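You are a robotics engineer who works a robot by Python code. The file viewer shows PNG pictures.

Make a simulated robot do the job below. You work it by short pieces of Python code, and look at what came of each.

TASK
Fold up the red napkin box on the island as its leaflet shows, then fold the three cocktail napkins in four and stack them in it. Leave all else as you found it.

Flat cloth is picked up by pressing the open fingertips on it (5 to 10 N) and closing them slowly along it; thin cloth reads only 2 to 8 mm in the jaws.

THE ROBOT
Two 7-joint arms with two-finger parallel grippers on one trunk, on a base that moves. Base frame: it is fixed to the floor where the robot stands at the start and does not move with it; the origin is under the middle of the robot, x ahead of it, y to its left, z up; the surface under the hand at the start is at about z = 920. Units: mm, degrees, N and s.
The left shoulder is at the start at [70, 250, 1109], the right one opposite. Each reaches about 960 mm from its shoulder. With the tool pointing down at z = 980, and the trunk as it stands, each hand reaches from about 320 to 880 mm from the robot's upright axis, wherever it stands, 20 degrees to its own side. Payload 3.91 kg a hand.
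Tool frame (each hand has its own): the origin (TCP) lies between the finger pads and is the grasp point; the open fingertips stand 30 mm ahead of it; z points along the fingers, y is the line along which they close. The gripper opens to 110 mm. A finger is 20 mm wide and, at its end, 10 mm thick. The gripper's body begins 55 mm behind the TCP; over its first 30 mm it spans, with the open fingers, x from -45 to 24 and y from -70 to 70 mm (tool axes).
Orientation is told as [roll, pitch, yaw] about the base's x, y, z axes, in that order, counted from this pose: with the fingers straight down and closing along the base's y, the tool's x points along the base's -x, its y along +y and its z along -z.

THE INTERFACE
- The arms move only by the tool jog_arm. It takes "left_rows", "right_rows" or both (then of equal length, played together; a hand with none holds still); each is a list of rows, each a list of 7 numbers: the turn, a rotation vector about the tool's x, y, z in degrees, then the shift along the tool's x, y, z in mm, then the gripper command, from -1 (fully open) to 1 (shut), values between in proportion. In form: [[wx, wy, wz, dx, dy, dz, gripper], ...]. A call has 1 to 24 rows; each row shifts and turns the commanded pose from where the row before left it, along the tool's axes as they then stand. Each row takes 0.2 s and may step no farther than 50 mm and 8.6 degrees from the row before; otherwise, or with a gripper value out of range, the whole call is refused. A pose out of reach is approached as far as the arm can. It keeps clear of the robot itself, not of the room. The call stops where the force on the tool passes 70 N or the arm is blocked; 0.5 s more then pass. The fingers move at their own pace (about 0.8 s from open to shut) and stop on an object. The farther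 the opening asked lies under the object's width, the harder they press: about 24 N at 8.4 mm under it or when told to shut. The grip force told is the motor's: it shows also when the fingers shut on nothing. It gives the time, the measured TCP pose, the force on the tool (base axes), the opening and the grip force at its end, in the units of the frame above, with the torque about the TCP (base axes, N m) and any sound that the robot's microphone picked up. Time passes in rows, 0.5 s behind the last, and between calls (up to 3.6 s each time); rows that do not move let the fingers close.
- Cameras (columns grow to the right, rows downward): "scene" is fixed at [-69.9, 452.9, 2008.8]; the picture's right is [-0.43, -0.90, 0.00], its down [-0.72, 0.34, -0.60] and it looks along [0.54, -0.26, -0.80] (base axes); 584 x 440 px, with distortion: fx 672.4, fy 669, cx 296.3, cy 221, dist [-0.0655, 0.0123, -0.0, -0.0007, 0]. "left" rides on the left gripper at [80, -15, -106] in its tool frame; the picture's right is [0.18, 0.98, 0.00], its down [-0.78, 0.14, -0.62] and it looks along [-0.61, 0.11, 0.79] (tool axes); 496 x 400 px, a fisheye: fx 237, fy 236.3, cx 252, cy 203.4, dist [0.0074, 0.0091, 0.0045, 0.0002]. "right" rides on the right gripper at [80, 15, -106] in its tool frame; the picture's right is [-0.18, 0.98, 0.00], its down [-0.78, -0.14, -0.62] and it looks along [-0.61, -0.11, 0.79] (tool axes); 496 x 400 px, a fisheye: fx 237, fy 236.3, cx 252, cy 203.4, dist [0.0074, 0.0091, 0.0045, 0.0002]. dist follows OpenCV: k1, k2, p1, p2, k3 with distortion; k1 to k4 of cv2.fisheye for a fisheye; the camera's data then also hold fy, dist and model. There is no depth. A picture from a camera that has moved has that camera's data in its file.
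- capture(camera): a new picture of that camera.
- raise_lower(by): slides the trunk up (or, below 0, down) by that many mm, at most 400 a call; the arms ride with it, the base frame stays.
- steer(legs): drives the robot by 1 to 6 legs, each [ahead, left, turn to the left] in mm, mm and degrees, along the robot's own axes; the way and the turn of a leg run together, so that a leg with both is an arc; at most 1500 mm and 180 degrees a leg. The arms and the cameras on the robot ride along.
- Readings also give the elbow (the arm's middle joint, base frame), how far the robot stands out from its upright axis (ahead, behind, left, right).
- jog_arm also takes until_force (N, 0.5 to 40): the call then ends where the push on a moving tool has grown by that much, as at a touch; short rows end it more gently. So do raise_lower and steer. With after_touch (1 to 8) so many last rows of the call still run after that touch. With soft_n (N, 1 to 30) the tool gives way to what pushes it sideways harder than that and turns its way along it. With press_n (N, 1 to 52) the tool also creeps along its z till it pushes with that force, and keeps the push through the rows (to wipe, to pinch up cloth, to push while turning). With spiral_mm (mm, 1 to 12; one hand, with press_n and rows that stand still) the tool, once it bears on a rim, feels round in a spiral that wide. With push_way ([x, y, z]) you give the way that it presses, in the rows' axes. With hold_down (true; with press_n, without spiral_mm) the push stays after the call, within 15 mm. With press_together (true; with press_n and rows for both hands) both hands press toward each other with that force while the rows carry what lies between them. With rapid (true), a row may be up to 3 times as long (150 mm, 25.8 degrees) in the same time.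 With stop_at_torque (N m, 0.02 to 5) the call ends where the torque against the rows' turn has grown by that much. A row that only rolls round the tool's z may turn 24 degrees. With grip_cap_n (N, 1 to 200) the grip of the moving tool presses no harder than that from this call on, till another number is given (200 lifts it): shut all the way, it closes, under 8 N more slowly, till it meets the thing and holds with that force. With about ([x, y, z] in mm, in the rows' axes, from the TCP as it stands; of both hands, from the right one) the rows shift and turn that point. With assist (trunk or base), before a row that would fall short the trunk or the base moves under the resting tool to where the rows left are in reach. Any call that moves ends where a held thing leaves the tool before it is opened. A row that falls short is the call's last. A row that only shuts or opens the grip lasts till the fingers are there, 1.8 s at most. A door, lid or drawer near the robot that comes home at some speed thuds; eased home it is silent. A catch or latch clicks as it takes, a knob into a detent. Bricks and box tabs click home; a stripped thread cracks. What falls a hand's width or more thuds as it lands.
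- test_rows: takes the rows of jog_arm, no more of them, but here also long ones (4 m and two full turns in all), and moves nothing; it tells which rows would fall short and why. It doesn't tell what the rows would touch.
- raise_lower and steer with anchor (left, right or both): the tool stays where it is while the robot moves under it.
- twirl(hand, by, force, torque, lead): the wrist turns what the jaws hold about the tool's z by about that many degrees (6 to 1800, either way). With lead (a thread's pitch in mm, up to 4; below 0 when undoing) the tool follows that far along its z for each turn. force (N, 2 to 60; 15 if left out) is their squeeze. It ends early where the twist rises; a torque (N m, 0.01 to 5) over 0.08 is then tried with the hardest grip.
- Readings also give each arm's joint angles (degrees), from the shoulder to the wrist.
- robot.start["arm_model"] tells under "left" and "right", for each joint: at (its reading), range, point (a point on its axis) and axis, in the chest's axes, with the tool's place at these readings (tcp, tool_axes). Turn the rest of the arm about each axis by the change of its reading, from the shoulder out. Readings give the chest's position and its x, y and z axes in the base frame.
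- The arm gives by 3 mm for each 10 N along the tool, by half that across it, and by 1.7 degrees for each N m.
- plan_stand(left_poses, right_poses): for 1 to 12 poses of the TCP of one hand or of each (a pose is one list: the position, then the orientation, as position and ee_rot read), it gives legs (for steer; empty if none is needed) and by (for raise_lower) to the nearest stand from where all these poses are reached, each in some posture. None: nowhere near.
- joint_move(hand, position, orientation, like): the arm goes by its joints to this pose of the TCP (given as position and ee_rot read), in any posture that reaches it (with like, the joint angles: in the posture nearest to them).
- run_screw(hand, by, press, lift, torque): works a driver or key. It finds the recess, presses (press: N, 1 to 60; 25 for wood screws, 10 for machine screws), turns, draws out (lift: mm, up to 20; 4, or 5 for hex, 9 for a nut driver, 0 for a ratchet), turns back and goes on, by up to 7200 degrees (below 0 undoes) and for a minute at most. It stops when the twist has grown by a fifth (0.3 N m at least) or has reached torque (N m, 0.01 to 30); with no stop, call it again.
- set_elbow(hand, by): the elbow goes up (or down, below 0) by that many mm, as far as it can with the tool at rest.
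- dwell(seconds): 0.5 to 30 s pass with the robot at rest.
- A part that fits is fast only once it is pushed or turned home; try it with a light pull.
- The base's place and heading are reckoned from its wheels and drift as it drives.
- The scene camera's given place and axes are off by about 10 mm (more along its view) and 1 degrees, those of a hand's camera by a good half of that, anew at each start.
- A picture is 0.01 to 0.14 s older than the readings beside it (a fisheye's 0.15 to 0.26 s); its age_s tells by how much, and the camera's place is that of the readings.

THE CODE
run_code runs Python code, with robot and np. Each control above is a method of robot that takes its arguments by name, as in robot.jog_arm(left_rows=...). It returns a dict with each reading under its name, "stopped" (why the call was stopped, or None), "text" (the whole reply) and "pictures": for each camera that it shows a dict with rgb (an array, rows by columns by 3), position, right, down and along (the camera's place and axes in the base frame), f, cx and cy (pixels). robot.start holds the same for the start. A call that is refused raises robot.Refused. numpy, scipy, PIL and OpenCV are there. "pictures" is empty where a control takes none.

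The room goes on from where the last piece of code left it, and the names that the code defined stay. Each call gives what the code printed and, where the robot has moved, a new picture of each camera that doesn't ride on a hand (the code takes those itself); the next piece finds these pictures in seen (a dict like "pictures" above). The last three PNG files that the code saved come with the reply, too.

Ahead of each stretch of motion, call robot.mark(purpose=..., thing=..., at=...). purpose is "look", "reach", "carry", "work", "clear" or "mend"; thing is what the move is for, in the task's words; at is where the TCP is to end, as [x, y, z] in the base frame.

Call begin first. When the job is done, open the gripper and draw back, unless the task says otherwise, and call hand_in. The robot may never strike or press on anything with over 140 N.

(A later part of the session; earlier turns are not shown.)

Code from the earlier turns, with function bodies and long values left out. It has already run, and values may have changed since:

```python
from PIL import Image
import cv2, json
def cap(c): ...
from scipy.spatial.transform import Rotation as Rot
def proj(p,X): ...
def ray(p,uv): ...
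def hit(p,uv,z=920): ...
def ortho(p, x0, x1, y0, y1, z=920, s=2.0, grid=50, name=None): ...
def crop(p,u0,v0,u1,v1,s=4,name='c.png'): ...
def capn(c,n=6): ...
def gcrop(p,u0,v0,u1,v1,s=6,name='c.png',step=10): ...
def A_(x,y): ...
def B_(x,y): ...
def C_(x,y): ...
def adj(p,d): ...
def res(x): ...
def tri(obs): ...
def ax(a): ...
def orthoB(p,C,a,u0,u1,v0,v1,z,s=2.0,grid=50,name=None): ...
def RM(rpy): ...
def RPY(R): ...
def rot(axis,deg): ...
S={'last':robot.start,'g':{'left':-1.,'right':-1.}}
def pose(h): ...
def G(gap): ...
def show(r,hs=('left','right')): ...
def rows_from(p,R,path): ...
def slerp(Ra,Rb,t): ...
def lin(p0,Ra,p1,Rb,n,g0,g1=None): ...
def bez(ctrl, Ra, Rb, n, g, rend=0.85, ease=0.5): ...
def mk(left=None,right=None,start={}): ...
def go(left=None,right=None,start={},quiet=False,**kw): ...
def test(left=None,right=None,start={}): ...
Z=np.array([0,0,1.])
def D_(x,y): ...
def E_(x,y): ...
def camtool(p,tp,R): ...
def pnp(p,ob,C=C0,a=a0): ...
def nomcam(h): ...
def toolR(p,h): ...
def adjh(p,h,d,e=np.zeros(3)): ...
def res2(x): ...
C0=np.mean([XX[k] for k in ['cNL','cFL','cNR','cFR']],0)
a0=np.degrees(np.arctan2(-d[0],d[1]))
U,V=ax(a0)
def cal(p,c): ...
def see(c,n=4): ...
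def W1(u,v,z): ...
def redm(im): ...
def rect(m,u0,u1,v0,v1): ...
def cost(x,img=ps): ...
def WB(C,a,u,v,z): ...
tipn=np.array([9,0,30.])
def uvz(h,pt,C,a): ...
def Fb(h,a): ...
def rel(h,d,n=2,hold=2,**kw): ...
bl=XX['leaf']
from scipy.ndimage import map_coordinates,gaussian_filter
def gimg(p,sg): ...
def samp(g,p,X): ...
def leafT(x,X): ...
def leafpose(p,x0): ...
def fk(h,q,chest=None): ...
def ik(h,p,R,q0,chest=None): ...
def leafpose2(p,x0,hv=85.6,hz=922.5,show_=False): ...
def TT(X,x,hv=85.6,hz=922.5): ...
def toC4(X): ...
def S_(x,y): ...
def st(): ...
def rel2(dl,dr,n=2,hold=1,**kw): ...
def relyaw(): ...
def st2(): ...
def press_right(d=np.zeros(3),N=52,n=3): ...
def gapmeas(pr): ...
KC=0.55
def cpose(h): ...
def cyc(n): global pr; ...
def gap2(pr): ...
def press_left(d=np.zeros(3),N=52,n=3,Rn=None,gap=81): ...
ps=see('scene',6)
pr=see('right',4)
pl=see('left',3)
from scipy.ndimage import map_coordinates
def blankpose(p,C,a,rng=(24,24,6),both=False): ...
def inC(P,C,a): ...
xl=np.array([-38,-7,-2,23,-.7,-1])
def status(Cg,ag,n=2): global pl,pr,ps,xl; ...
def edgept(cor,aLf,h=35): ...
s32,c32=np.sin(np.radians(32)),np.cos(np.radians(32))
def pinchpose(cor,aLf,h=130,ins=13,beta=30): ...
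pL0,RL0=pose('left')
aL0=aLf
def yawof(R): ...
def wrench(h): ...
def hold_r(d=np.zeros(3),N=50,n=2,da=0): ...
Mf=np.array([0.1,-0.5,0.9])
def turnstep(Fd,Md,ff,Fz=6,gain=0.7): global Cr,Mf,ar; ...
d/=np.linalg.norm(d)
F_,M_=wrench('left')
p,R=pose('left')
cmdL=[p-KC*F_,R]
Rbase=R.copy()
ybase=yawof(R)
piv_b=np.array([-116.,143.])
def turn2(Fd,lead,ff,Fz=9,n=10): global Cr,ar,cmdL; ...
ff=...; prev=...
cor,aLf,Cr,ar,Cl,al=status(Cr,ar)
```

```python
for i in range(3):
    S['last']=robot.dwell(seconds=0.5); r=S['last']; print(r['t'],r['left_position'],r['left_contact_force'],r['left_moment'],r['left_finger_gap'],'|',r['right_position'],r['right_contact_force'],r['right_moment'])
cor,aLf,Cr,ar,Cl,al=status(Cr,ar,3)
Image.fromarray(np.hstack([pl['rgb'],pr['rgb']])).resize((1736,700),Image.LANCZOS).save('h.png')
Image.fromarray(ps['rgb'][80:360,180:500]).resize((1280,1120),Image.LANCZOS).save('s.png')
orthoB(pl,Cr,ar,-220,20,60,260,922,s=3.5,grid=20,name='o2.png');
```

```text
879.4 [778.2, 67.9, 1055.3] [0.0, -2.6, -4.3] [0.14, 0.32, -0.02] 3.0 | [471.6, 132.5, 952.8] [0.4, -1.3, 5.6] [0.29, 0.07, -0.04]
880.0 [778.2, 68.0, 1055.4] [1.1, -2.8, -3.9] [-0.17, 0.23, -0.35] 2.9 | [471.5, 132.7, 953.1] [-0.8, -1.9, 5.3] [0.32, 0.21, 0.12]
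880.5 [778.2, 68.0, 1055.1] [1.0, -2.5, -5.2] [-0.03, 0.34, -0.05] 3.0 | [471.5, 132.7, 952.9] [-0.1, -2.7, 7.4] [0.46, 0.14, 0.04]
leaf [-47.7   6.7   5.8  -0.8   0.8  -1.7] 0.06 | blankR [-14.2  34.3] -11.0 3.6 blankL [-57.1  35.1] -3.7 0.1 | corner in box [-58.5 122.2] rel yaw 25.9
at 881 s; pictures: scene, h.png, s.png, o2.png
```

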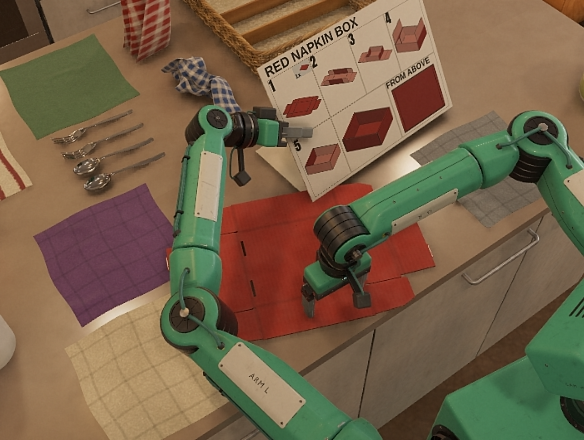

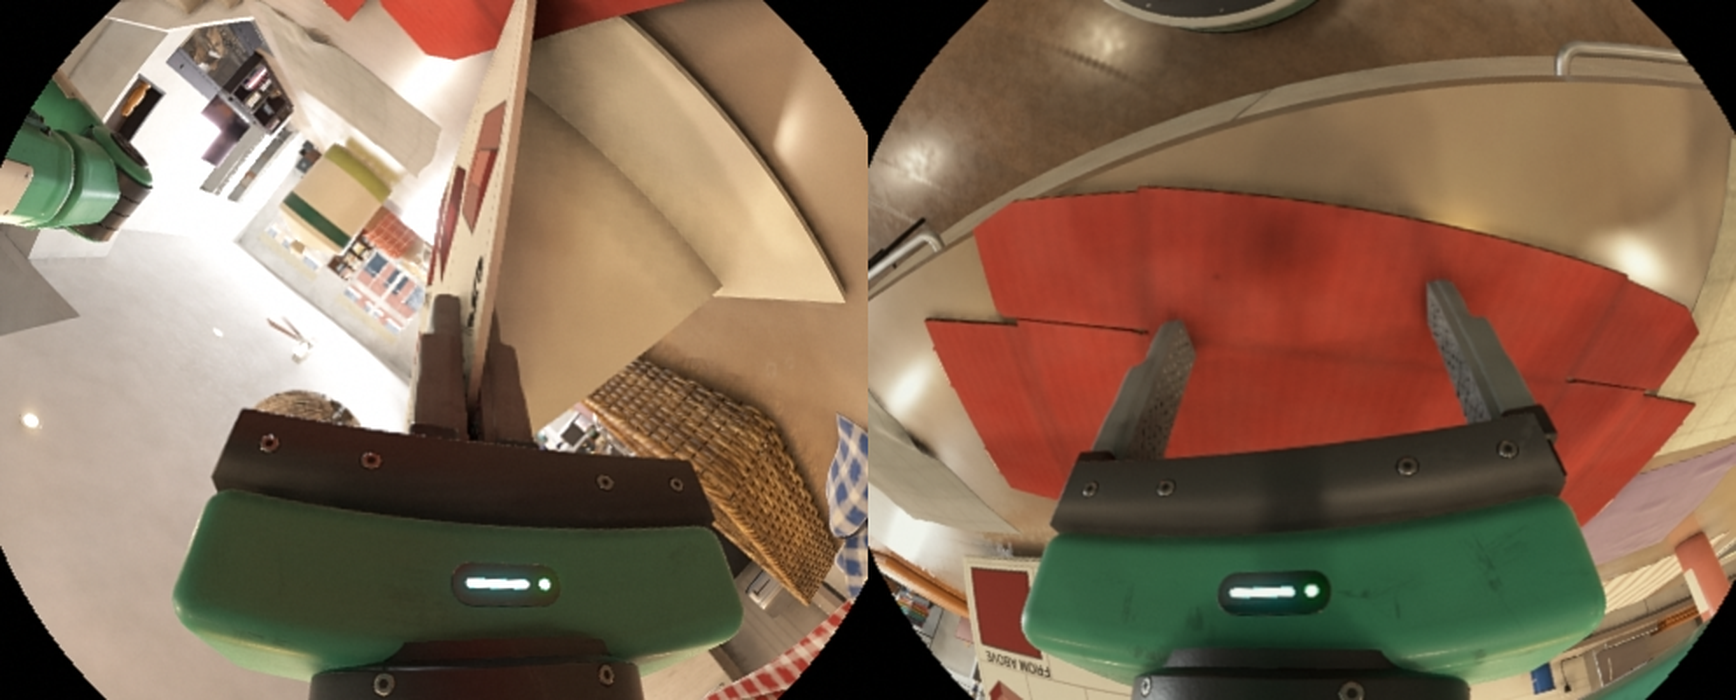

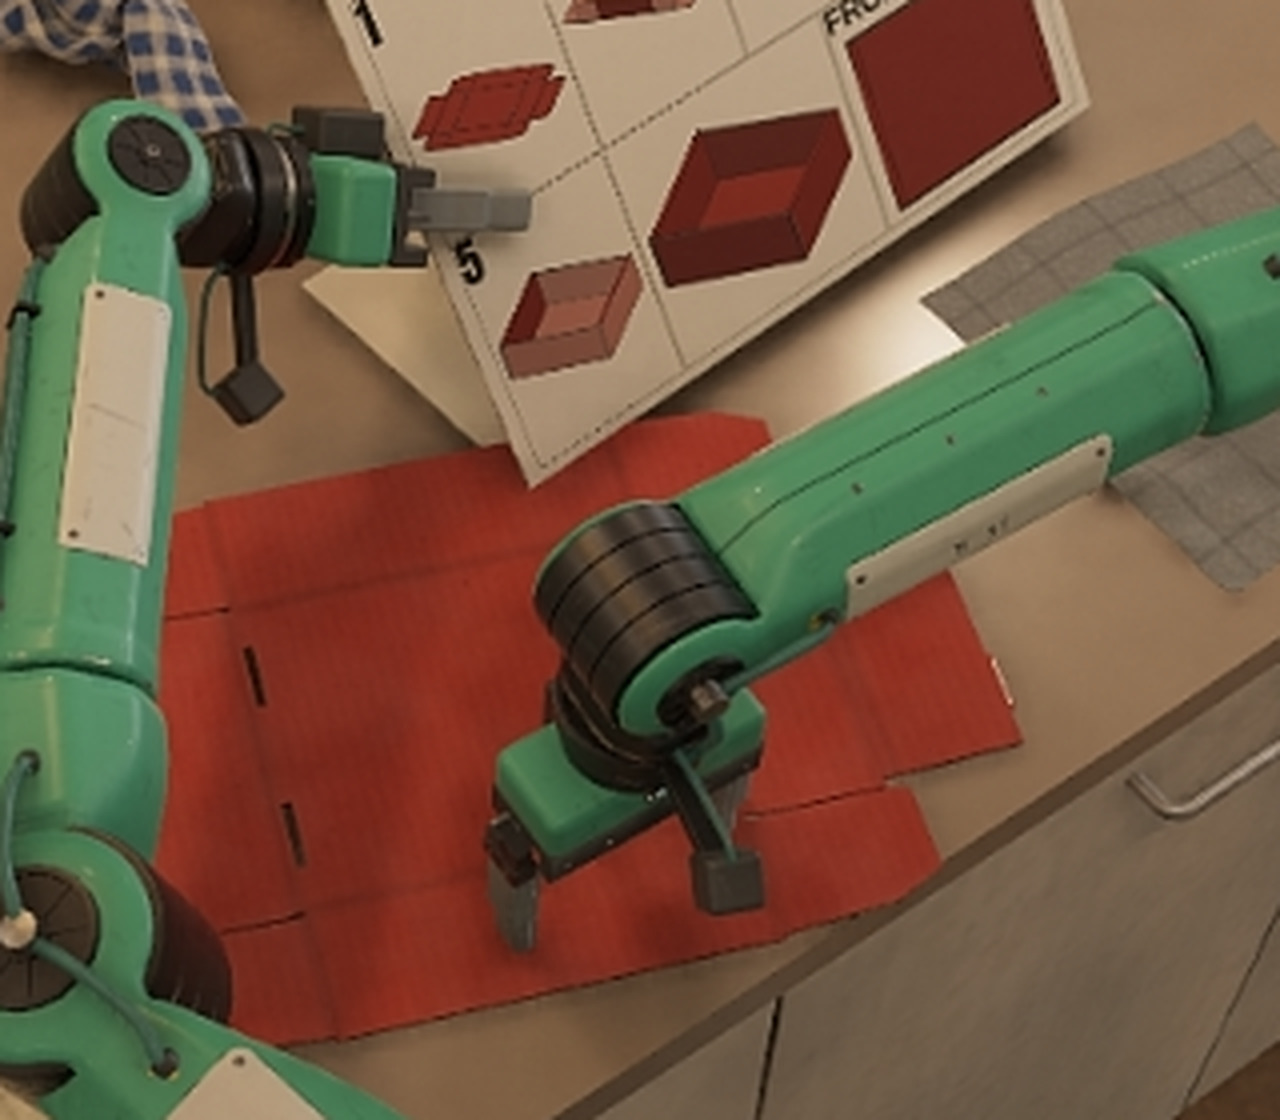

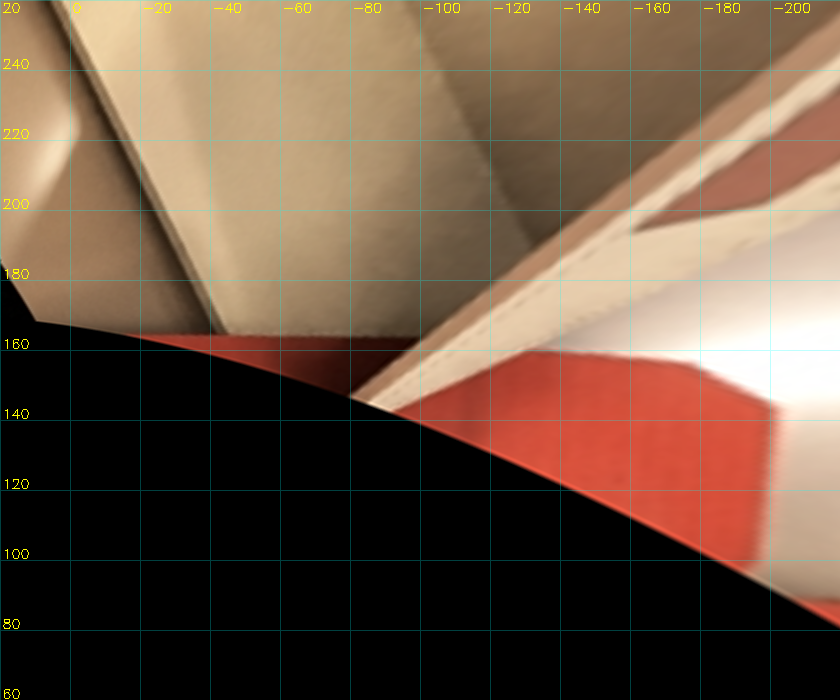

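```python
def rotabout(C,a,pb,da):
    pv=WB(C,a,pb[0],pb[1],C[2]); return pv+rot(Z,da+1e-9)@(C-pv), a+da
Cg,ag=rotabout(Cr,ar,piv_b,-4.5)
ps=see('scene',2); pr=see('right',1)
xl,e=leafpose(ps,xl)
c1=blankpose(ps,Cg,ag,rng=(20,20,6),both=True); c2=blankpose(pr,Cg,ag,rng=(20,20,6),both=True)
print(xl.round(1),e,[(inC(c[0],C0,a0).round(1),round(c[1],1),round(c[2],1)) for c in (c1,c2)])
Cr,ar,_=c1 if c1[2]>c2[2]*0.8 else c2
pL,RL=pose('left'); pR,RR=pose('right')
Rl=rot(Z,xl[3])@rot(U,xl[4])@rot(V,xl[5]); cor=bl+xl[0]*U+xl[1]*V+xl[2]*Z
offL=9*ax(ar)[1]
n_=RL[:,1]; UL=Rl@U; UL=UL-n_*(UL@n_); UL/=np.linalg.norm(UL); up=np.cross(n_,UL); up*=np.sign(up[2])
RLf=np.column_stack([UL,up,n_]); p_rel=RLf.T@(pL-cor-offL); R_rel=RLf.T@RL
print('pinch on card',p_rel.round(1),'normal check',np.degrees(np.arccos(n_@(Rl@(c32*V-s32*Z)))),'corner in box',inC(cor,Cr,ar),'rel',a0+xl[3]-ar)
p_rel[2]=0
# square the pair up
Cp,ap=rotabout(Cr,ar,piv_b,-3.5); Ct=WB(C0,a0,-55,-46,923); at=10.0
Rz_=rot(Z,at-ap); pL1=Ct+Rz_@(pL-offL-Cp)+9*ax(at)[1]; RL1=Rz_@RL
Ut,Vt=ax(at); RH=rot(Ut,-25)@RM([0,0,at]); pH=WB(Ct,at,-25,52,927)-RH@tipn
pathL=[(pL,RL,1.0)]+bez([pL,pL1],RL,RL1,10,1.0,rend=1.0)
pathR=bez([pR,pR+45*Z,pH+40*Z-20*Vt,pH],RR,RH,11,G(90),ease=0.3)
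def leafframe(C,a,uc,sc,th,phi,al):
    U_,V_=ax(a); ph,t_,b=np.radians([phi,th,58-al])
    W=np.cos(ph)*V_+np.sin(ph)*Z; Nw=np.cos(ph)*Z-np.sin(ph)*V_
    UL=np.cos(t_)*U_-np.sin(t_)*W; T=np.sin(t_)*U_+np.cos(t_)*W
    up=np.cos(b)*T+np.sin(b)*Nw; n=np.sin(b)*T-np.cos(b)*Nw
    return WB(C,a,uc,85.6,920.5)+9*V_+sc*W, np.column_stack([UL,up,n])
def toolat(c,Rf): return c+Rf@p_rel, Rf@R_rel
def raisepath(C,a,p,R,phi1=78,n=14):
    Rf=R@R_rel.T; c=p-Rf@p_rel; U_,V_=ax(a); uc,vc=inC(c-9*V_,C,a); th=np.degrees(np.arctan2(-Rf[:,0]@V_,Rf[:,0]@U_)); sc=vc-85.6
    p0,R0=toolat(*leafframe(C,a,uc,sc,th,4,3)); ep=p-p0; eR=Rot.from_matrix(R@R0.T).as_rotvec()
    out=[]
    for t in np.arange(1,n+1)/n:
        s=0.5*t+0.5*(3*t*t-2*t**3); phi=4+(phi1-4)*s
        q,Rq=toolat(*leafframe(C,a,uc,sc,th+1.5*t,phi,min(58,phi*0.8)))
        out.append((q+ep*(1-s),Rot.from_rotvec(eR*(1-s)).as_matrix()@Rq,1.0))
    print('raise: uc %.1f sc %.1f th %.1f'%(uc,sc,th),'start error',ep.round(1),np.degrees(eR).round(1),'end',out[-1][0].round(),RPY(out[-1][1]))
    return out,(uc,sc,th+1.5)
rp,geo=raisepath(Ct,at,pL1,RL1)
print(pL1,pH)
r=test(pathL+rp[1::2],pathR)
if 'every row is in reach' in r['text']:
    robot.mark(purpose='mend',thing='leaflet clamped on the box blank',at=[float(v) for v in rp[-1][0]])
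    go(pathL,pathR,quiet=True); print(S['last']['t'],S['last']['stopped'])
    def hold_r(d=np.zeros(3),N=34,n=2):
        q,Rq=pose('right'); go(right=lin(q,Rq,q+d,Rq,n,G(90)),press_n=N,hold_down=True,push_way=[float(v) for v in Rq.T@(-Z)],quiet=True)
    hold_r(-4*Z,N=32,n=2)
    pr=see('right',1); Cr,ar,sc_=blankpose(pr,Ct,at,rng=(14,14,4),both=True); print(S['last']['t'],inC(Cr,C0,a0),ar,sc_,wrench('left'),wrench('right'))
    if sc_<3: Cr,ar=Ct,at
    rp,geo=raisepath(Cr,ar,*pose('left'))
    go(left=rp,quiet=True); print(S['last']['t'],S['last']['stopped'],pose('left')[0],wrench('left'),wrench('right'),S['last']['left_finger_gap'])
    ps=see('scene',1); pl=see('left',1); pr=see('right',1)
    Image.fromarray(np.hstack([pl['rgb'],pr['rgb']])).resize((1736,700),Image.LANCZOS).save('h.png')
    Image.fromarray(ps['rgb'][40:400,160:560]).resize((1200,1080),Image.LANCZOS).save('s.png')
```

```text
[-49.1   6.1   5.8  -0.4   0.9  -1.9] 0.05520529976591122 [(array([-12.8,  48.3]), np.float64(-15.9), np.float64(12.4)), (array([-12.8,  46.8]), np.float64(-15.7), np.float64(6.7))]
pinch on card [-23.3 146.1   3. ] normal check 1.910861339333593 corner in box [-58.01 115.79] rel 31.146108991995042
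raise: uc -58.4 sc 28.8 th 34.2 start error [-0.8 -0.9  7.4] [ 0.5 -0.4  0.1] end [ 639.  120. 1078.] [-111.42  -77.1    31.92]
[ 713.19   93.01 1055.1 ] [565.57  73.38 957.99]
every row is in reach
891.6 None
892.5 [-45.6  -42.17] 7.341396106396081 16.107346882316065 (array([-4.3,  0.8, -9.4]), array([ 0.13, -0.65, -0.04])) (array([-1.9, -2.6, 28.5]), array([-0.05,  0.22, -0.53]))
raise: uc -60.9 sc 29.3 th 36.4 start error [-3.  -1.2  7.3] [ 0.6 -1.4  0.1] end [ 641.  126. 1076.] [-119.53  -76.18   37.6 ]
895.2 stopped in row 8 (right hand): the force on the tool passed its limit at 98 N (the readings are from after the stop); the commanded pose is now the measured one [ 689.9  117.4 1068.1] (array([ 1.6, -4.1, -5. ]), array([ 1.17, -0.1 ,  0.08])) (array([-1.3,  2. ,  6. ]), array([-0.16,  0.15, -0.09])) 2.4
at 895 s; hardest force stop 98 N; pictures: scene, h.png, s.png
```

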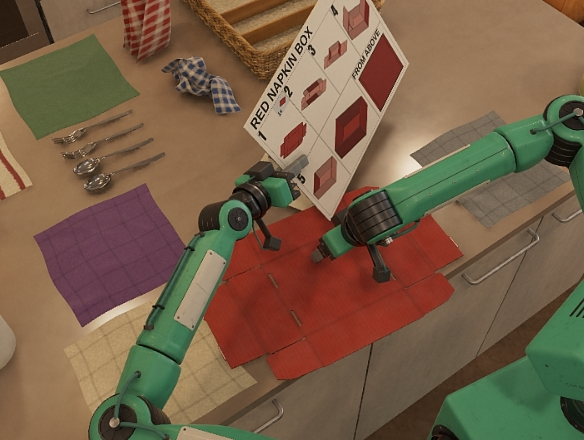

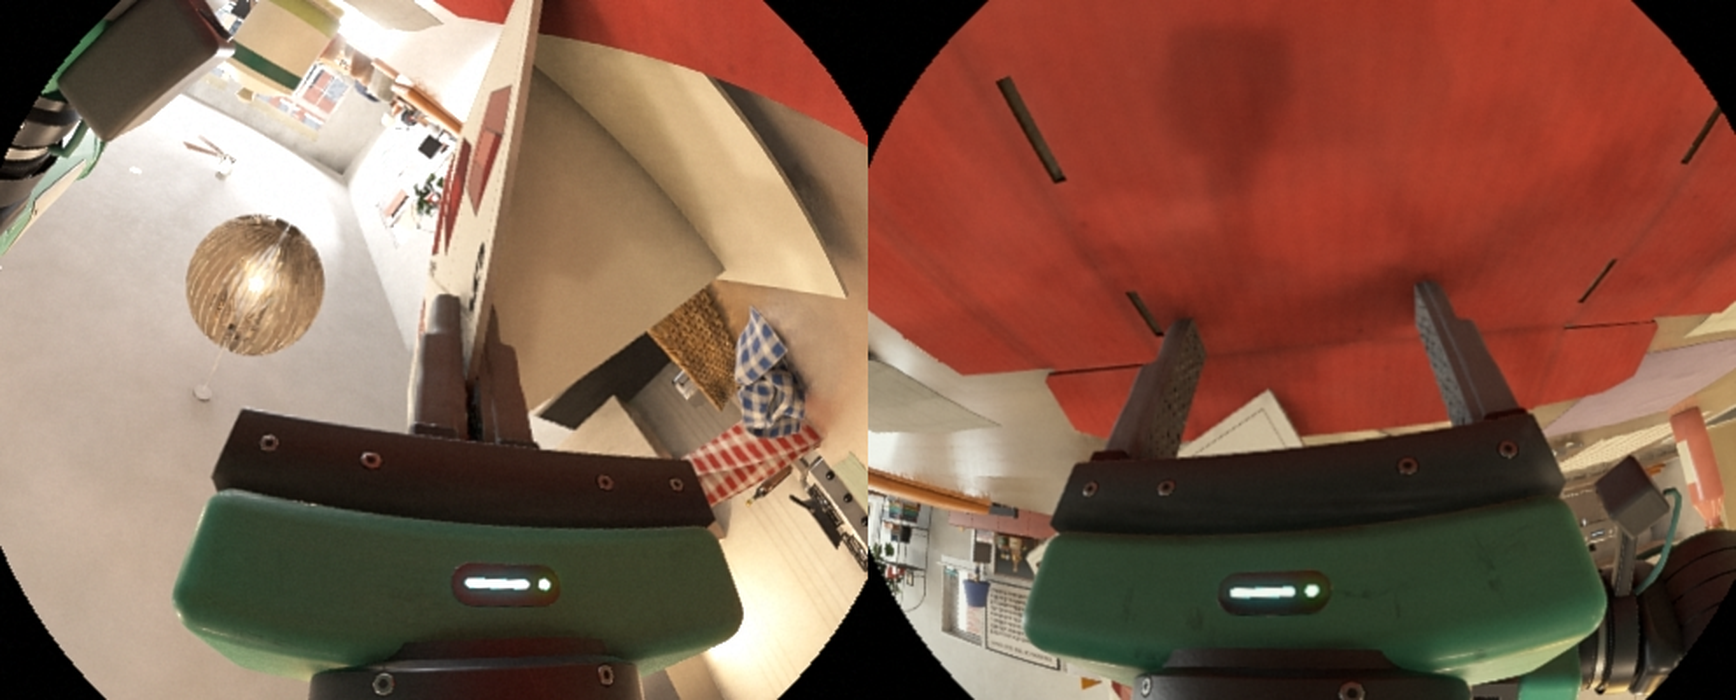

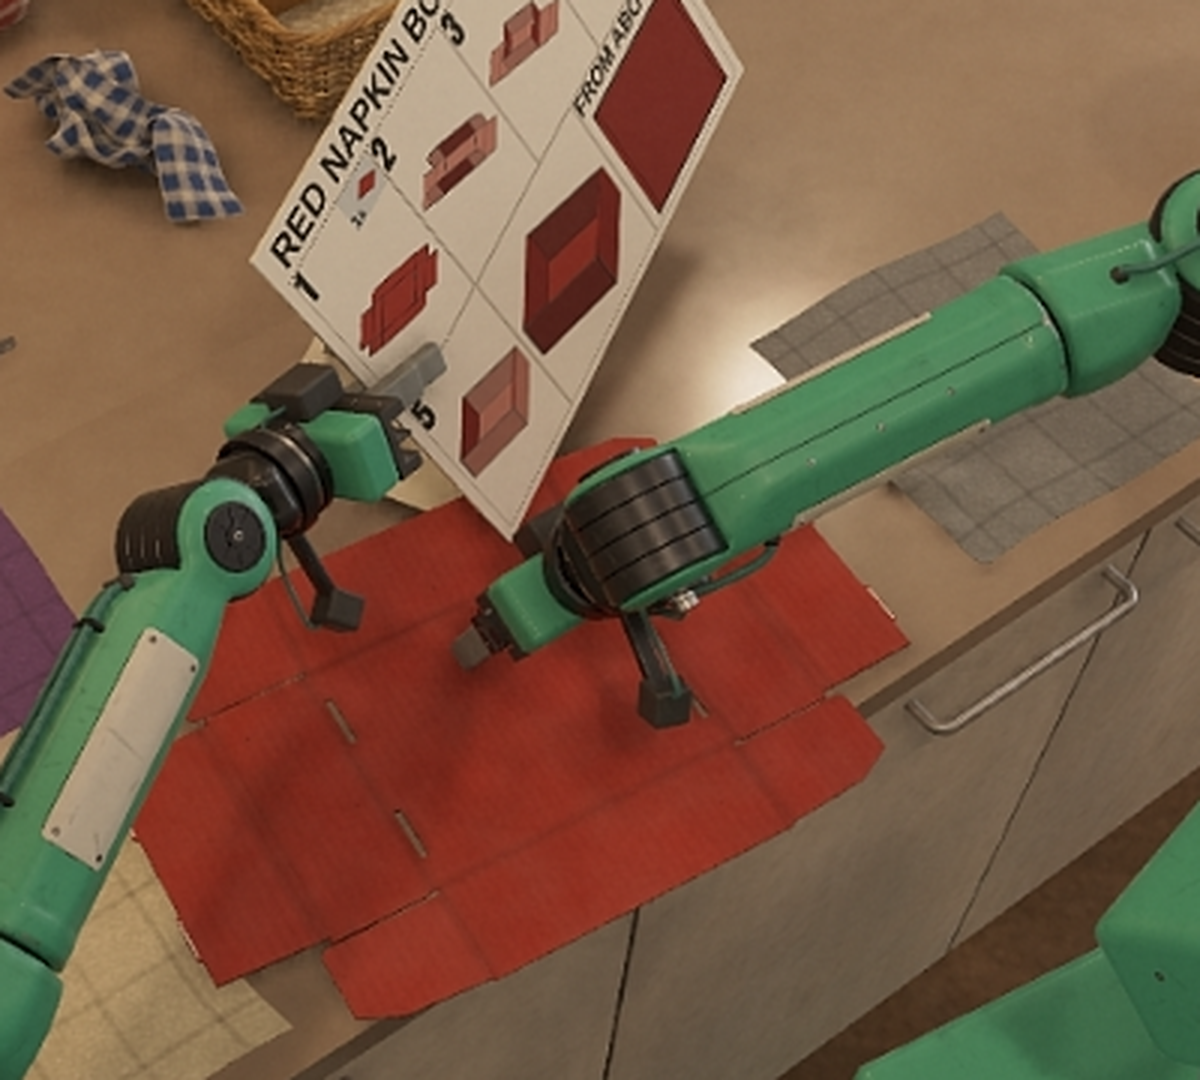

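```python
B0=np.column_stack([V,U,Z]); Rf0=np.column_stack([U,s32*V+c32*Z,c32*V-s32*Z])
def x_from_tool(p,R):
    Rf=R@R_rel.T; c=p-Rf@p_rel-9*ax(10)[1]; e=Rot.from_matrix(B0.T@(Rf@Rf0.T)@B0).as_euler('ZYX',degrees=True)
    return np.r_[(c-bl)@U,(c-bl)@V,(c-bl)[2],e]
pL,RL=pose('left'); pR,RR=pose('right')
ps=see('scene',2); xg=x_from_tool(pL,RL); xl,e=leafpose(ps,xg); print(xg.round(1),xl.round(1),e,bl)
at=3.0; Ut,Vt=ax(at); Hh=WB(C0,a0,-15,-148,923); Ct=Hh-30*Ut+85.6*Vt
aLt=47.0; UL,VL=ax(aLt); ct=WB(Ct,at,-116,146,923)+68*UL+9*ax(10)[1]
pL1,RL1=toolat(ct,np.column_stack([UL,s32*VL+c32*Z,c32*VL-s32*Z]))
def nearpinch(C,a,u,pit,inp,s=13,zh=929):
    U_,V_=ax(a); R=rot(U_,-(90-pit))@RM([0,0,a-90]); R=rot(R[:,1],inp+1e-9)@R
    hg=WB(C,a,u,-85.6,zh); w=np.cos(np.radians(pit))*V_-np.sin(np.radians(pit))*Z
    return hg-(s+10*abs(np.sin(np.radians(inp))))*w-30*R[:,2],R,w
ok=False
for pit,inp in ((48,0),(48,20),(48,-20),(55,25),(55,-25),(48,35),(48,-35)):
    pF,RF,w=nearpinch(Ct,at,30,pit,inp); pre=pF-52*w-28*Vt
    if inp and (RF[:,2]@Ut)<0: continue
    pathR=bez([pR,pR+70*Z-40*Vt,pre+70*Z,pre],RR,RF,15,lambda t:G(90+20*t),ease=0.4)
    pathL=[(pL,RL,1.0)]*3+bez([pL,pL1+6*Z,pL1],RL,RL1,10,1.0,rend=0.9)
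    fin=lin(pre,RF,pF-28*Vt,RF,2,-1.0)+lin(pF-28*Vt,RF,pF,RF,2,-1.0)
    r=robot.test_rows(**mk(pathL,pathR+fin)); print(pit,inp,pF.round(),RPY(RF).round(),r['text'][:300])
    if 'every row is in reach' in r['text']: ok=True; break
print(pL1,RPY(RL1))
if ok:
    robot.mark(purpose='mend',thing='near wall of the box blank, to hold it against the leaflet',at=[float(v) for v in pF])
    go(pathL,pathR,quiet=True); print(S['last']['t'],S['last']['stopped'],wrench('left'),wrench('right'))
    ps=see('scene',1); Cr,ar,sc_=blankpose(ps,Ct,at,rng=(30,24,8),both=True); print(inC(Cr,C0,a0),ar,sc_)
    if sc_>7 and not S['last']['stopped']:
        Cp,ap=rotabout(Cr,ar,piv_b,-2.2)
        pF,RF,w=nearpinch(Cp,ap,30,pit,inp); Vp=ax(ap)[1]; p,R=pose('right')
        hg=inC(WB(Cp,ap,30,-85.6,923),C0,a0); ve=hg[1]-(-152+0.103*hg[0]); print('hinge inside the edge by',ve)
        if ve>14: pF=pF-(ve-14)*0.7*w
        pathR=lin(p,R,pF-40*w-25*Vp,RF,1,-1.0)+lin(pF-40*w-25*Vp,RF,pF-22*Vp,RF,2,-1.0)+lin(pF-22*Vp,RF,pF,RF,3,-1.0,-0.3)+lin(pF,RF,pF,RF,5,-0.3,1.0)+[(pF,RF,1.0)]
        go(right=pathR,quiet=True); print(S['last']['text'])
    ps=see('scene',1); pl=see('left',1); pr=see('right',1)
    Image.fromarray(np.hstack([pl['rgb'],pr['rgb']])).resize((1736,700),Image.LANCZOS).save('h.png')
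    Image.fromarray(ps['rgb'][80:440,160:560]).resize((1200,1080),Image.LANCZOS).save('s.png')
```

```text
[-49.7 -45.5  15.2  26.6  -2.4 -18.9] [-79.6 -73.3  26.2  32.6   4.  -21.5] 0.2951356191370157 [670.19 114.04 924.92]
48 0 [377.  99. 961.] [ 42.   0. -87.] right hand would fall short: row 15 (row 15: the arm would meet the robot's body; short by 12.0 mm and 0.0 degrees; another posture of the arm reaches the last pose; with assist the robot looks for a place from which the rows are in reach)
48 20 [376.  89. 962.] [ 44.  15. -73.] every row is in reach
[ 673.4    55.64 1046.94] [-50.55 -46.66  -1.53]
906.0 None (array([ 0.6,  3.9, 22.7]), array([ 0.01, -0.4 , -0.49])) (array([0.1, 0. , 0.5]), array([-0.01,  0.07, -0.02]))
[ -93.08 -112.43] 16.288385151946965 21.109657356978673
hinge inside the edge by -34.95973629168853
Traceback (most recent call last):
  File "code80", line 34, in <module>
    go(right=pathR,quiet=True); print(S['last']['text'])
    ~~^^^^^^^^^^^^^^^^^^^^^^^^
  File "code6", line 81, in go
    r=robot.jog_arm(**a,**kw); S['last']=r
Refused: row 1 steps farther than a row can; nothing moved
at 908 s; pictures: scene
```

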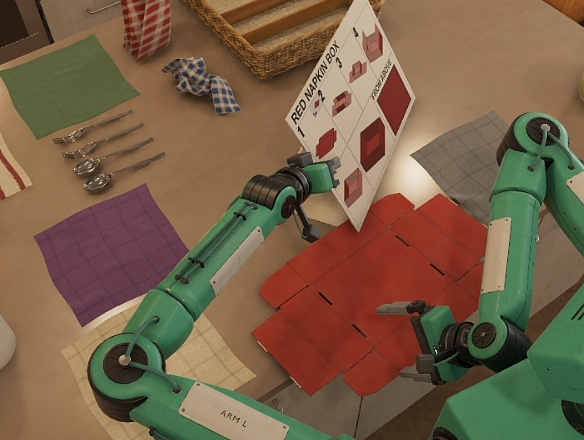

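```python
for i in range(3):
    S['last']=robot.dwell(seconds=0.5); r=S['last']; print(r['t'],r['left_position'],r['left_contact_force'],r['left_moment'],r['left_finger_gap'])
ps=see('scene',3); pl=see('left',3); pr=see('right',3)
Cr,ar,sc_=blankpose(ps,Cr,ar,rng=(20,20,6),both=True); print(inC(Cr,C0,a0),ar,sc_)
xl,e=leafpose(ps,x_from_tool(*pose('left'))); print(x_from_tool(*pose('left')).round(1),xl.round(1),e,inC(bl+xl[0]*U+xl[1]*V,Cr,ar))
Image.fromarray(np.hstack([pl['rgb'],pr['rgb']])).resize((1736,700),Image.LANCZOS).save('h.png')
Image.fromarray(ps['rgb'][80:440,160:560]).resize((1200,1080),Image.LANCZOS).save('s.png')
orthoB(pl,Cr,ar,-220,60,60,260,922,s=3.5,grid=20,name='o2.png');
```

```text
911.9 [670.7, 57.6, 1057.9] [0.6, 2.3, 16.5] [0.24, -0.37, -0.31] 3.4
912.4 [670.7, 57.4, 1057.7] [-0.9, 0.3, 15.6] [0.44, -0.39, -0.11] 3.2
913.0 [670.7, 57.2, 1057.5] [1.0, 4.0, 16.6] [0.27, -0.36, -0.29] 3.2
[-89.   -98.65] 12.524469028130977 24.686717241188212
[-75.7 -99.1   7.   30.1  -0.7  -2. ] [ -71.1 -102.7   -2.3   28.2   -0.8   -0. ] 0.09281141543002412 [-49.84 109.37]
at 913 s; pictures: scene, h.png, s.png, o2.png
```

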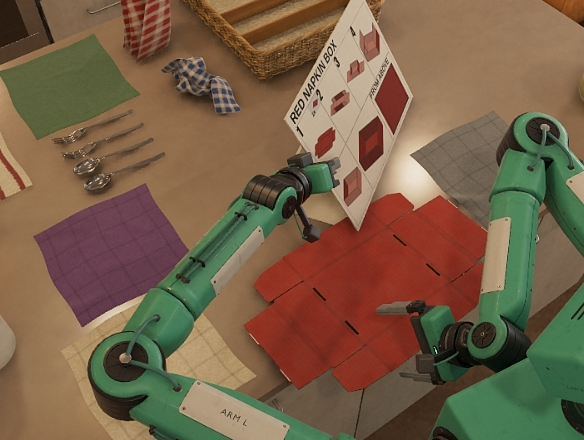

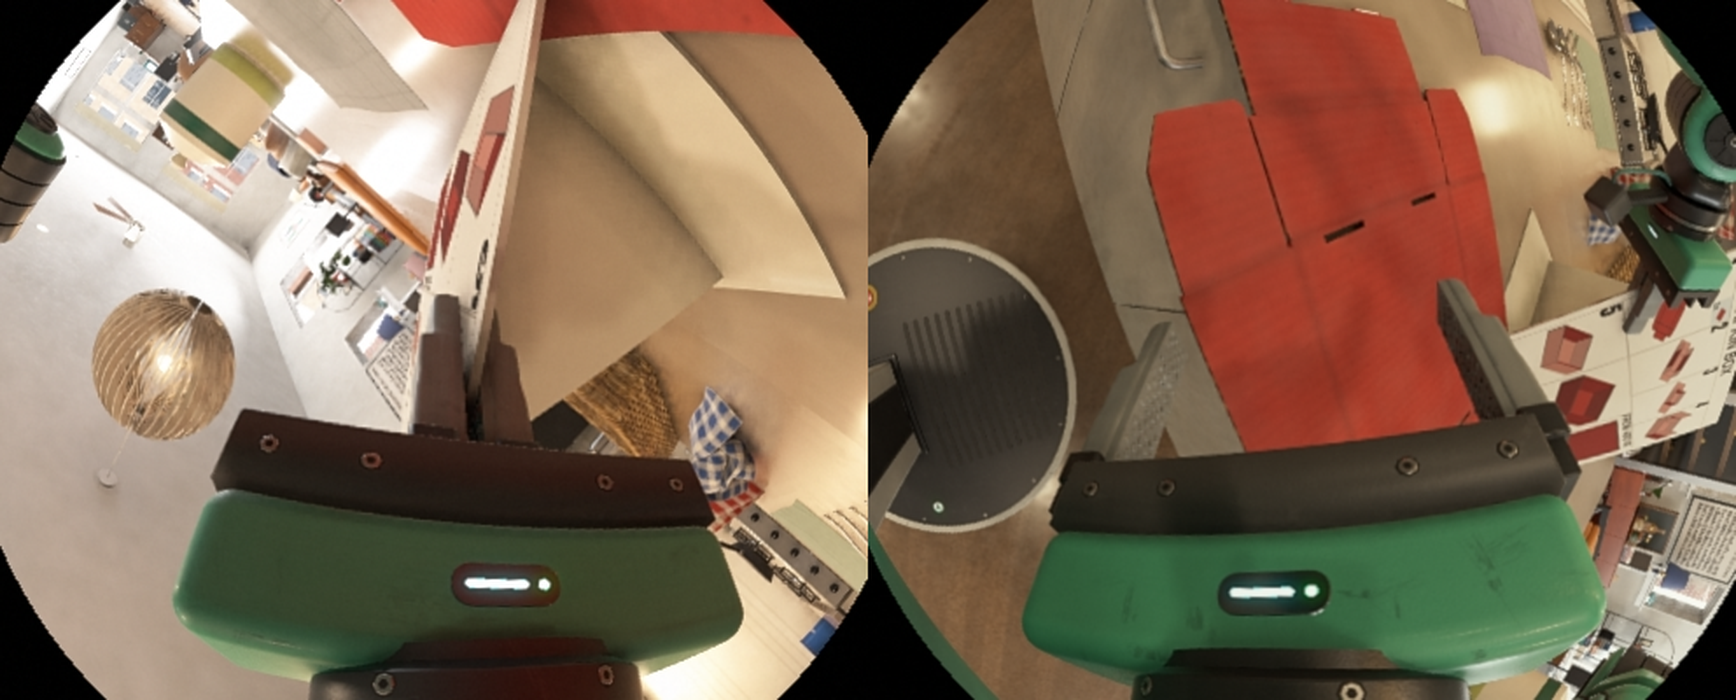

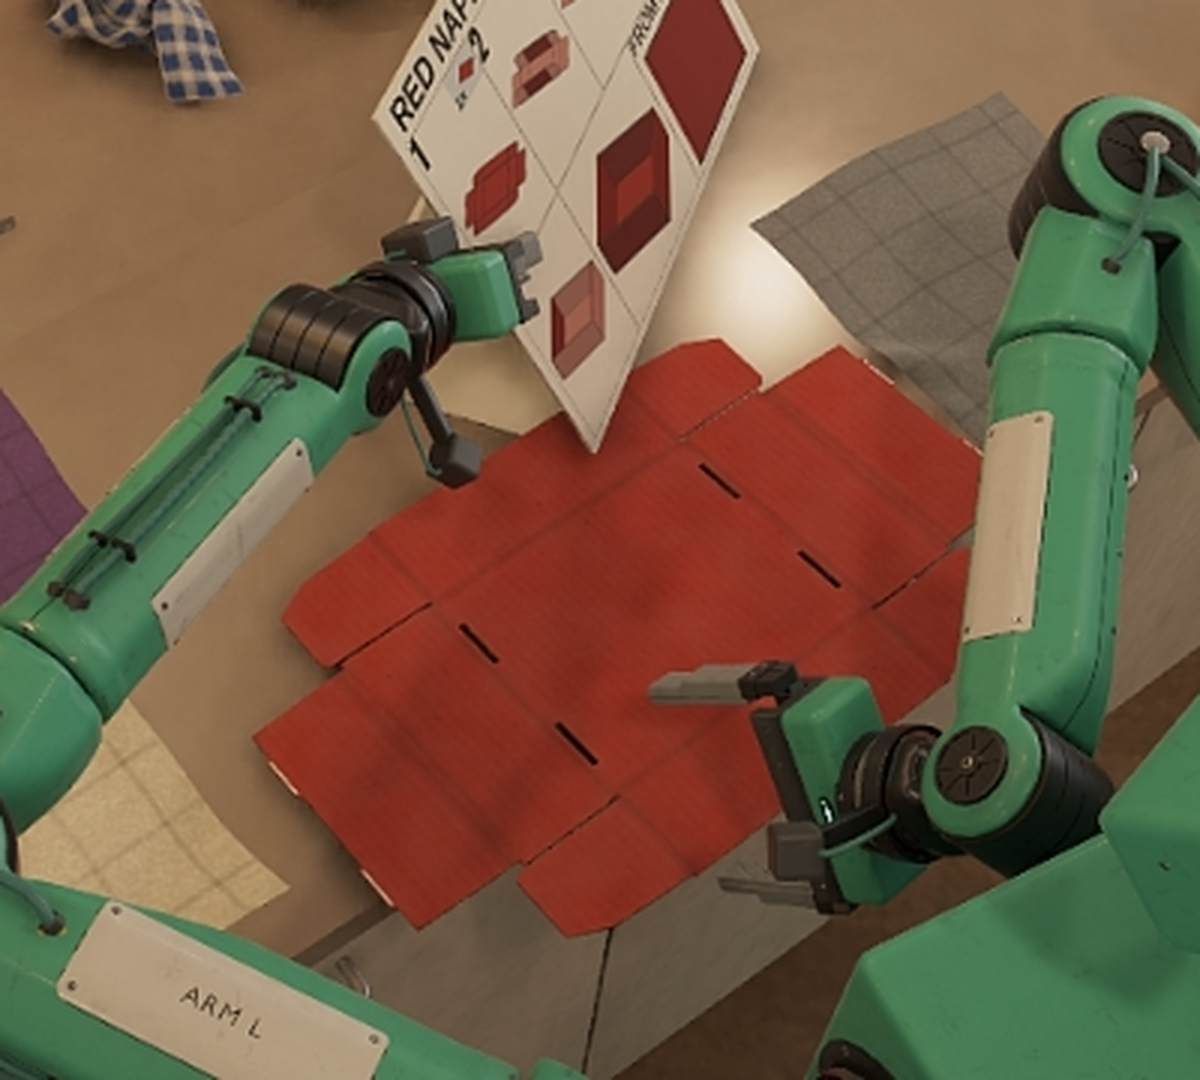

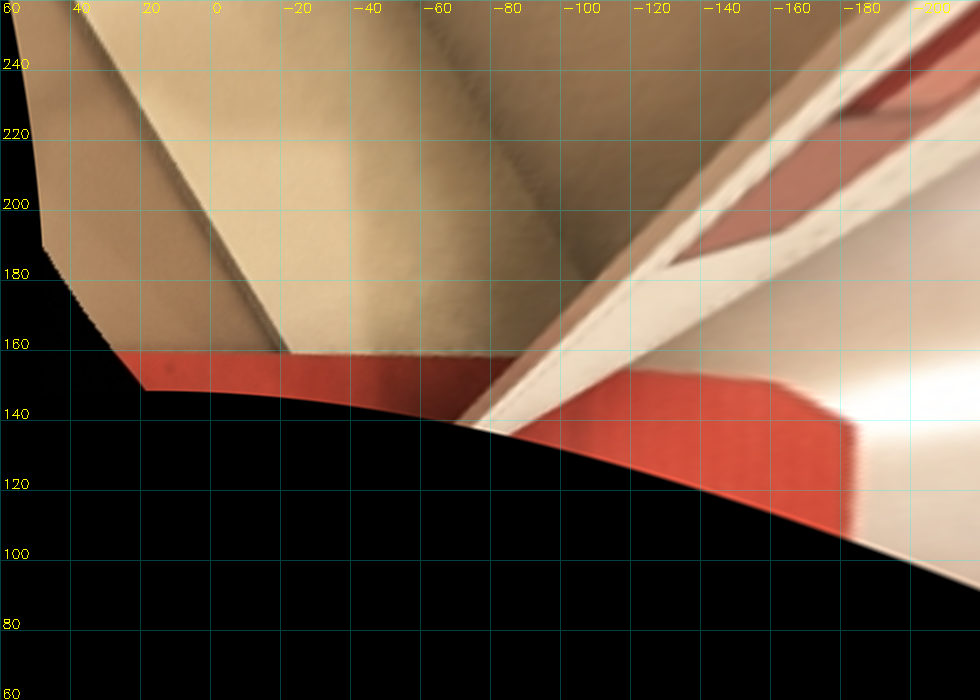

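```python
from scipy.optimize import minimize
half=[(0,152.3),(105,152.3),(158,147),(185,134),(185,90),(176,86),(176,83),(246.7,80),(246.7,0)]
poly=half+[(u,-v) for u,v in half[::-1][1:]]; poly=poly+[(-u,v) for u,v in poly[::-1][1:]]
OP=[];ON=[]
for (a_,b_) in zip(poly[:-1],poly[1:]):
    a_=np.array(a_,float);b_=np.array(b_,float);L=np.linalg.norm(b_-a_)
    if L<12: continue
    for t in np.arange(5,L-3,8): OP.append(a_+(b_-a_)*t/L); d=(b_-a_)/L; ON.append((-d[1],d[0]))
OP=np.array(OP);ON=np.array(ON); ON*=np.sign((ON*OP).sum(1))[:,None]
def leaf_axes(x):
    Rl=rot(Z,x[3]+1e-9)@rot(U,x[4]+1e-9)@rot(V,x[5]+1e-9); return bl+x[0]*U+x[1]*V+x[2]*Z,Rl@U,Rl@V,Rl@Z
def blank3(y,lf,P):
    c,UL,VL,ZL=lf; uc,vc,th,al,be=y; th,al,be=np.radians([th,al,be])
    T=np.cos(al)*VL+np.sin(al)*ZL; Ub=np.cos(th)*UL+np.sin(th)*T; Vb=-np.sin(th)*UL+np.cos(th)*T; Nb=np.cross(Vb,Ub)
    d=P[:,1]-85.6; fl=d<0
    return c+(P[:,0]-uc)[:,None]*Ub+(85.6-vc+np.where(fl,d*np.cos(be),d))[:,None]*Vb-(np.where(fl,d*np.sin(be),0))[:,None]*Nb
def track(ps_list,lf,y0,multi=(0,)):
    ms=[]
    for p in ps_list:
        im=p['rgb'].astype(float); ms.append((p,np.clip((((im[...,0]-im[...,1])/(im.sum(2)+20))-0.2)/0.15,0,1)))
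    def cost(y,mm,w):
        s=0
        for p,m in mm:
            uv=proj(p,blank3(y,lf,np.vstack([OP-w*ON,OP+w*ON]))); v=map_coordinates(m,[uv[:,1],uv[:,0]],order=1); s+=v[len(OP):].sum()-v[:len(OP)].sum()
        return s+0.02*(y[4]**2)
    best=None
    for sg,w in ((4,8),(1,2.5)):
        mm=[(p,gaussian_filter(m,sg)) for p,m in ms]
        st=[np.array(y0,float)+np.array([0,0,d,0,0]) for d in multi] if best is None else [best.x]
        best=min((minimize(cost,s0,args=(mm,w),method='Nelder-Mead',options=dict(initial_simplex=s0+np.vstack([np.zeros(5),np.diag([4,4,2,3,2])*sg/3]),xatol=.1,fatol=.02,maxfev=400)) for s0 in st),key=lambda r:r.fun)
    return best.x,-best.fun
ps=see('scene',2); xl,e=leafpose(ps,xl); lf=leaf_axes(xl)
yb,s_=track([ps],lf,[-50,109,34,0,0],multi=(-3,0,3)); print('flat',xl.round(1),yb.round(1),s_)
# refresh the pinch's place on the card
pL,RL=pose('left'); c,UL,VL,ZL=lf
sh=45*V+20*U; far=c+190*VL+9*ax(10)[1]; far[2]=919
F_,M_=wrench('left'); pc=pL-KC*np.array([0,0,15.])
def tipped(tau,shift,dz=0): Rt=rot(UL,tau+1e-9); return far+Rt@(pL-far)+shift+dz*Z,Rt@RL,1.0
pathL=[tipped(20*max(0,(t-0.3)/0.7),sh*min(1,t/0.7),0.5) for t in 0.5*np.arange(1,13)/12+0.5*(lambda t:3*t*t-2*t**3)(np.arange(1,13)/12)]
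print(pathL[-1][0])
r=test(pathL,start={'left':(pc,RL)})
if 'every row is in reach' in r['text']:
    robot.mark(purpose='mend',thing='leaflet clamped on the box blank',at=[float(v) for v in pathL[-1][0]])
    go(pathL,start={'left':(pc,RL)},quiet=True); print(S['last']['t'],S['last']['stopped'],wrench('left'))
    shots=[(S['last']['t'],see('scene',1))]
    for i in range(3):
        S['last']=robot.dwell(seconds=2); shots.append((S['last']['t'],see('scene',1))); r=S['last']; print(r['t'],r['left_contact_force'],r['left_moment'],r['left_finger_gap'])
    pl=see('left',1); pr=see('right',1); ps=shots[-1][1]
    Rt=rot(UL,20); c2=far-9*ax(10)[1]+Rt@(c-far+9*ax(10)[1])+sh; eul=Rot.from_matrix(B0.T@(Rt@np.column_stack([VL,UL,ZL]))).as_euler('ZYX',degrees=True)
    xg=np.r_[(c2-bl)@U,(c2-bl)@V,(c2-bl)[2],eul]; xl,e=leafpose(ps,xg); print(xg.round(1),xl.round(1),e)
    if e>0.2: xl=xg
    lf=leaf_axes(xl); y=np.r_[yb[:3],33,0]
    for t,p in shots:
        y,s_=track([p],lf,y,multi=(-4,0,4)); print(t,y.round(1),round(s_,1))
    yb=y
    im=ps['rgb'].copy(); im=cv2.resize(im,None,fx=3,fy=3,interpolation=cv2.INTER_CUBIC)
    for q in proj(ps,blank3(yb,lf,OP)): cv2.circle(im,(int(q[0]*3+1),int(q[1]*3+1)),1,(0,255,255),-1)
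    Image.fromarray(im[150:1320,480:1700]).save('s.png')
    Image.fromarray(np.hstack([pl['rgb'],pr['rgb']])).resize((1736,700),Image.LANCZOS).save('h.png')
```

```text
flat [ -71.  -101.9   -1.9   28.4   -0.7   -0. ] [-54.  108.9  34.    0.6   4.4] 91.48660548314722
[ 747.51  126.37 1088.38]
every row is in reach
923.3 None (array([-0.6, -2.2, -4.7]), array([ 0.01, -0.62,  0.24]))
925.3 [-0.3, -1.4, -1.7] [0.34, -0.18, -0.16] 2.9
927.3 [-0.7, -2.2, -3.2] [0.27, -0.2, 0.1] 2.9
929.4 [-0.3, -2.3, -3.4] [0.15, -0.27, 0.05] 2.9
[-44.9 -45.6  62.8  28.4  19.3  -0. ] [-44.3 -51.   77.3  31.   20.8   0.6] 0.0753118746594217
923.3 [-56.  107.6  37.3   8.9  -1.7] 92.7
925.3 [-54.2 106.3  37.8   8.   -2.6] 92.6
927.3 [-53.8 106.6  37.6   8.2  -2.2] 92.4
929.4 [-53.2 106.3  37.5   8.   -2.7] 93.0
at 929 s; pictures: scene, s.png, h.png
```

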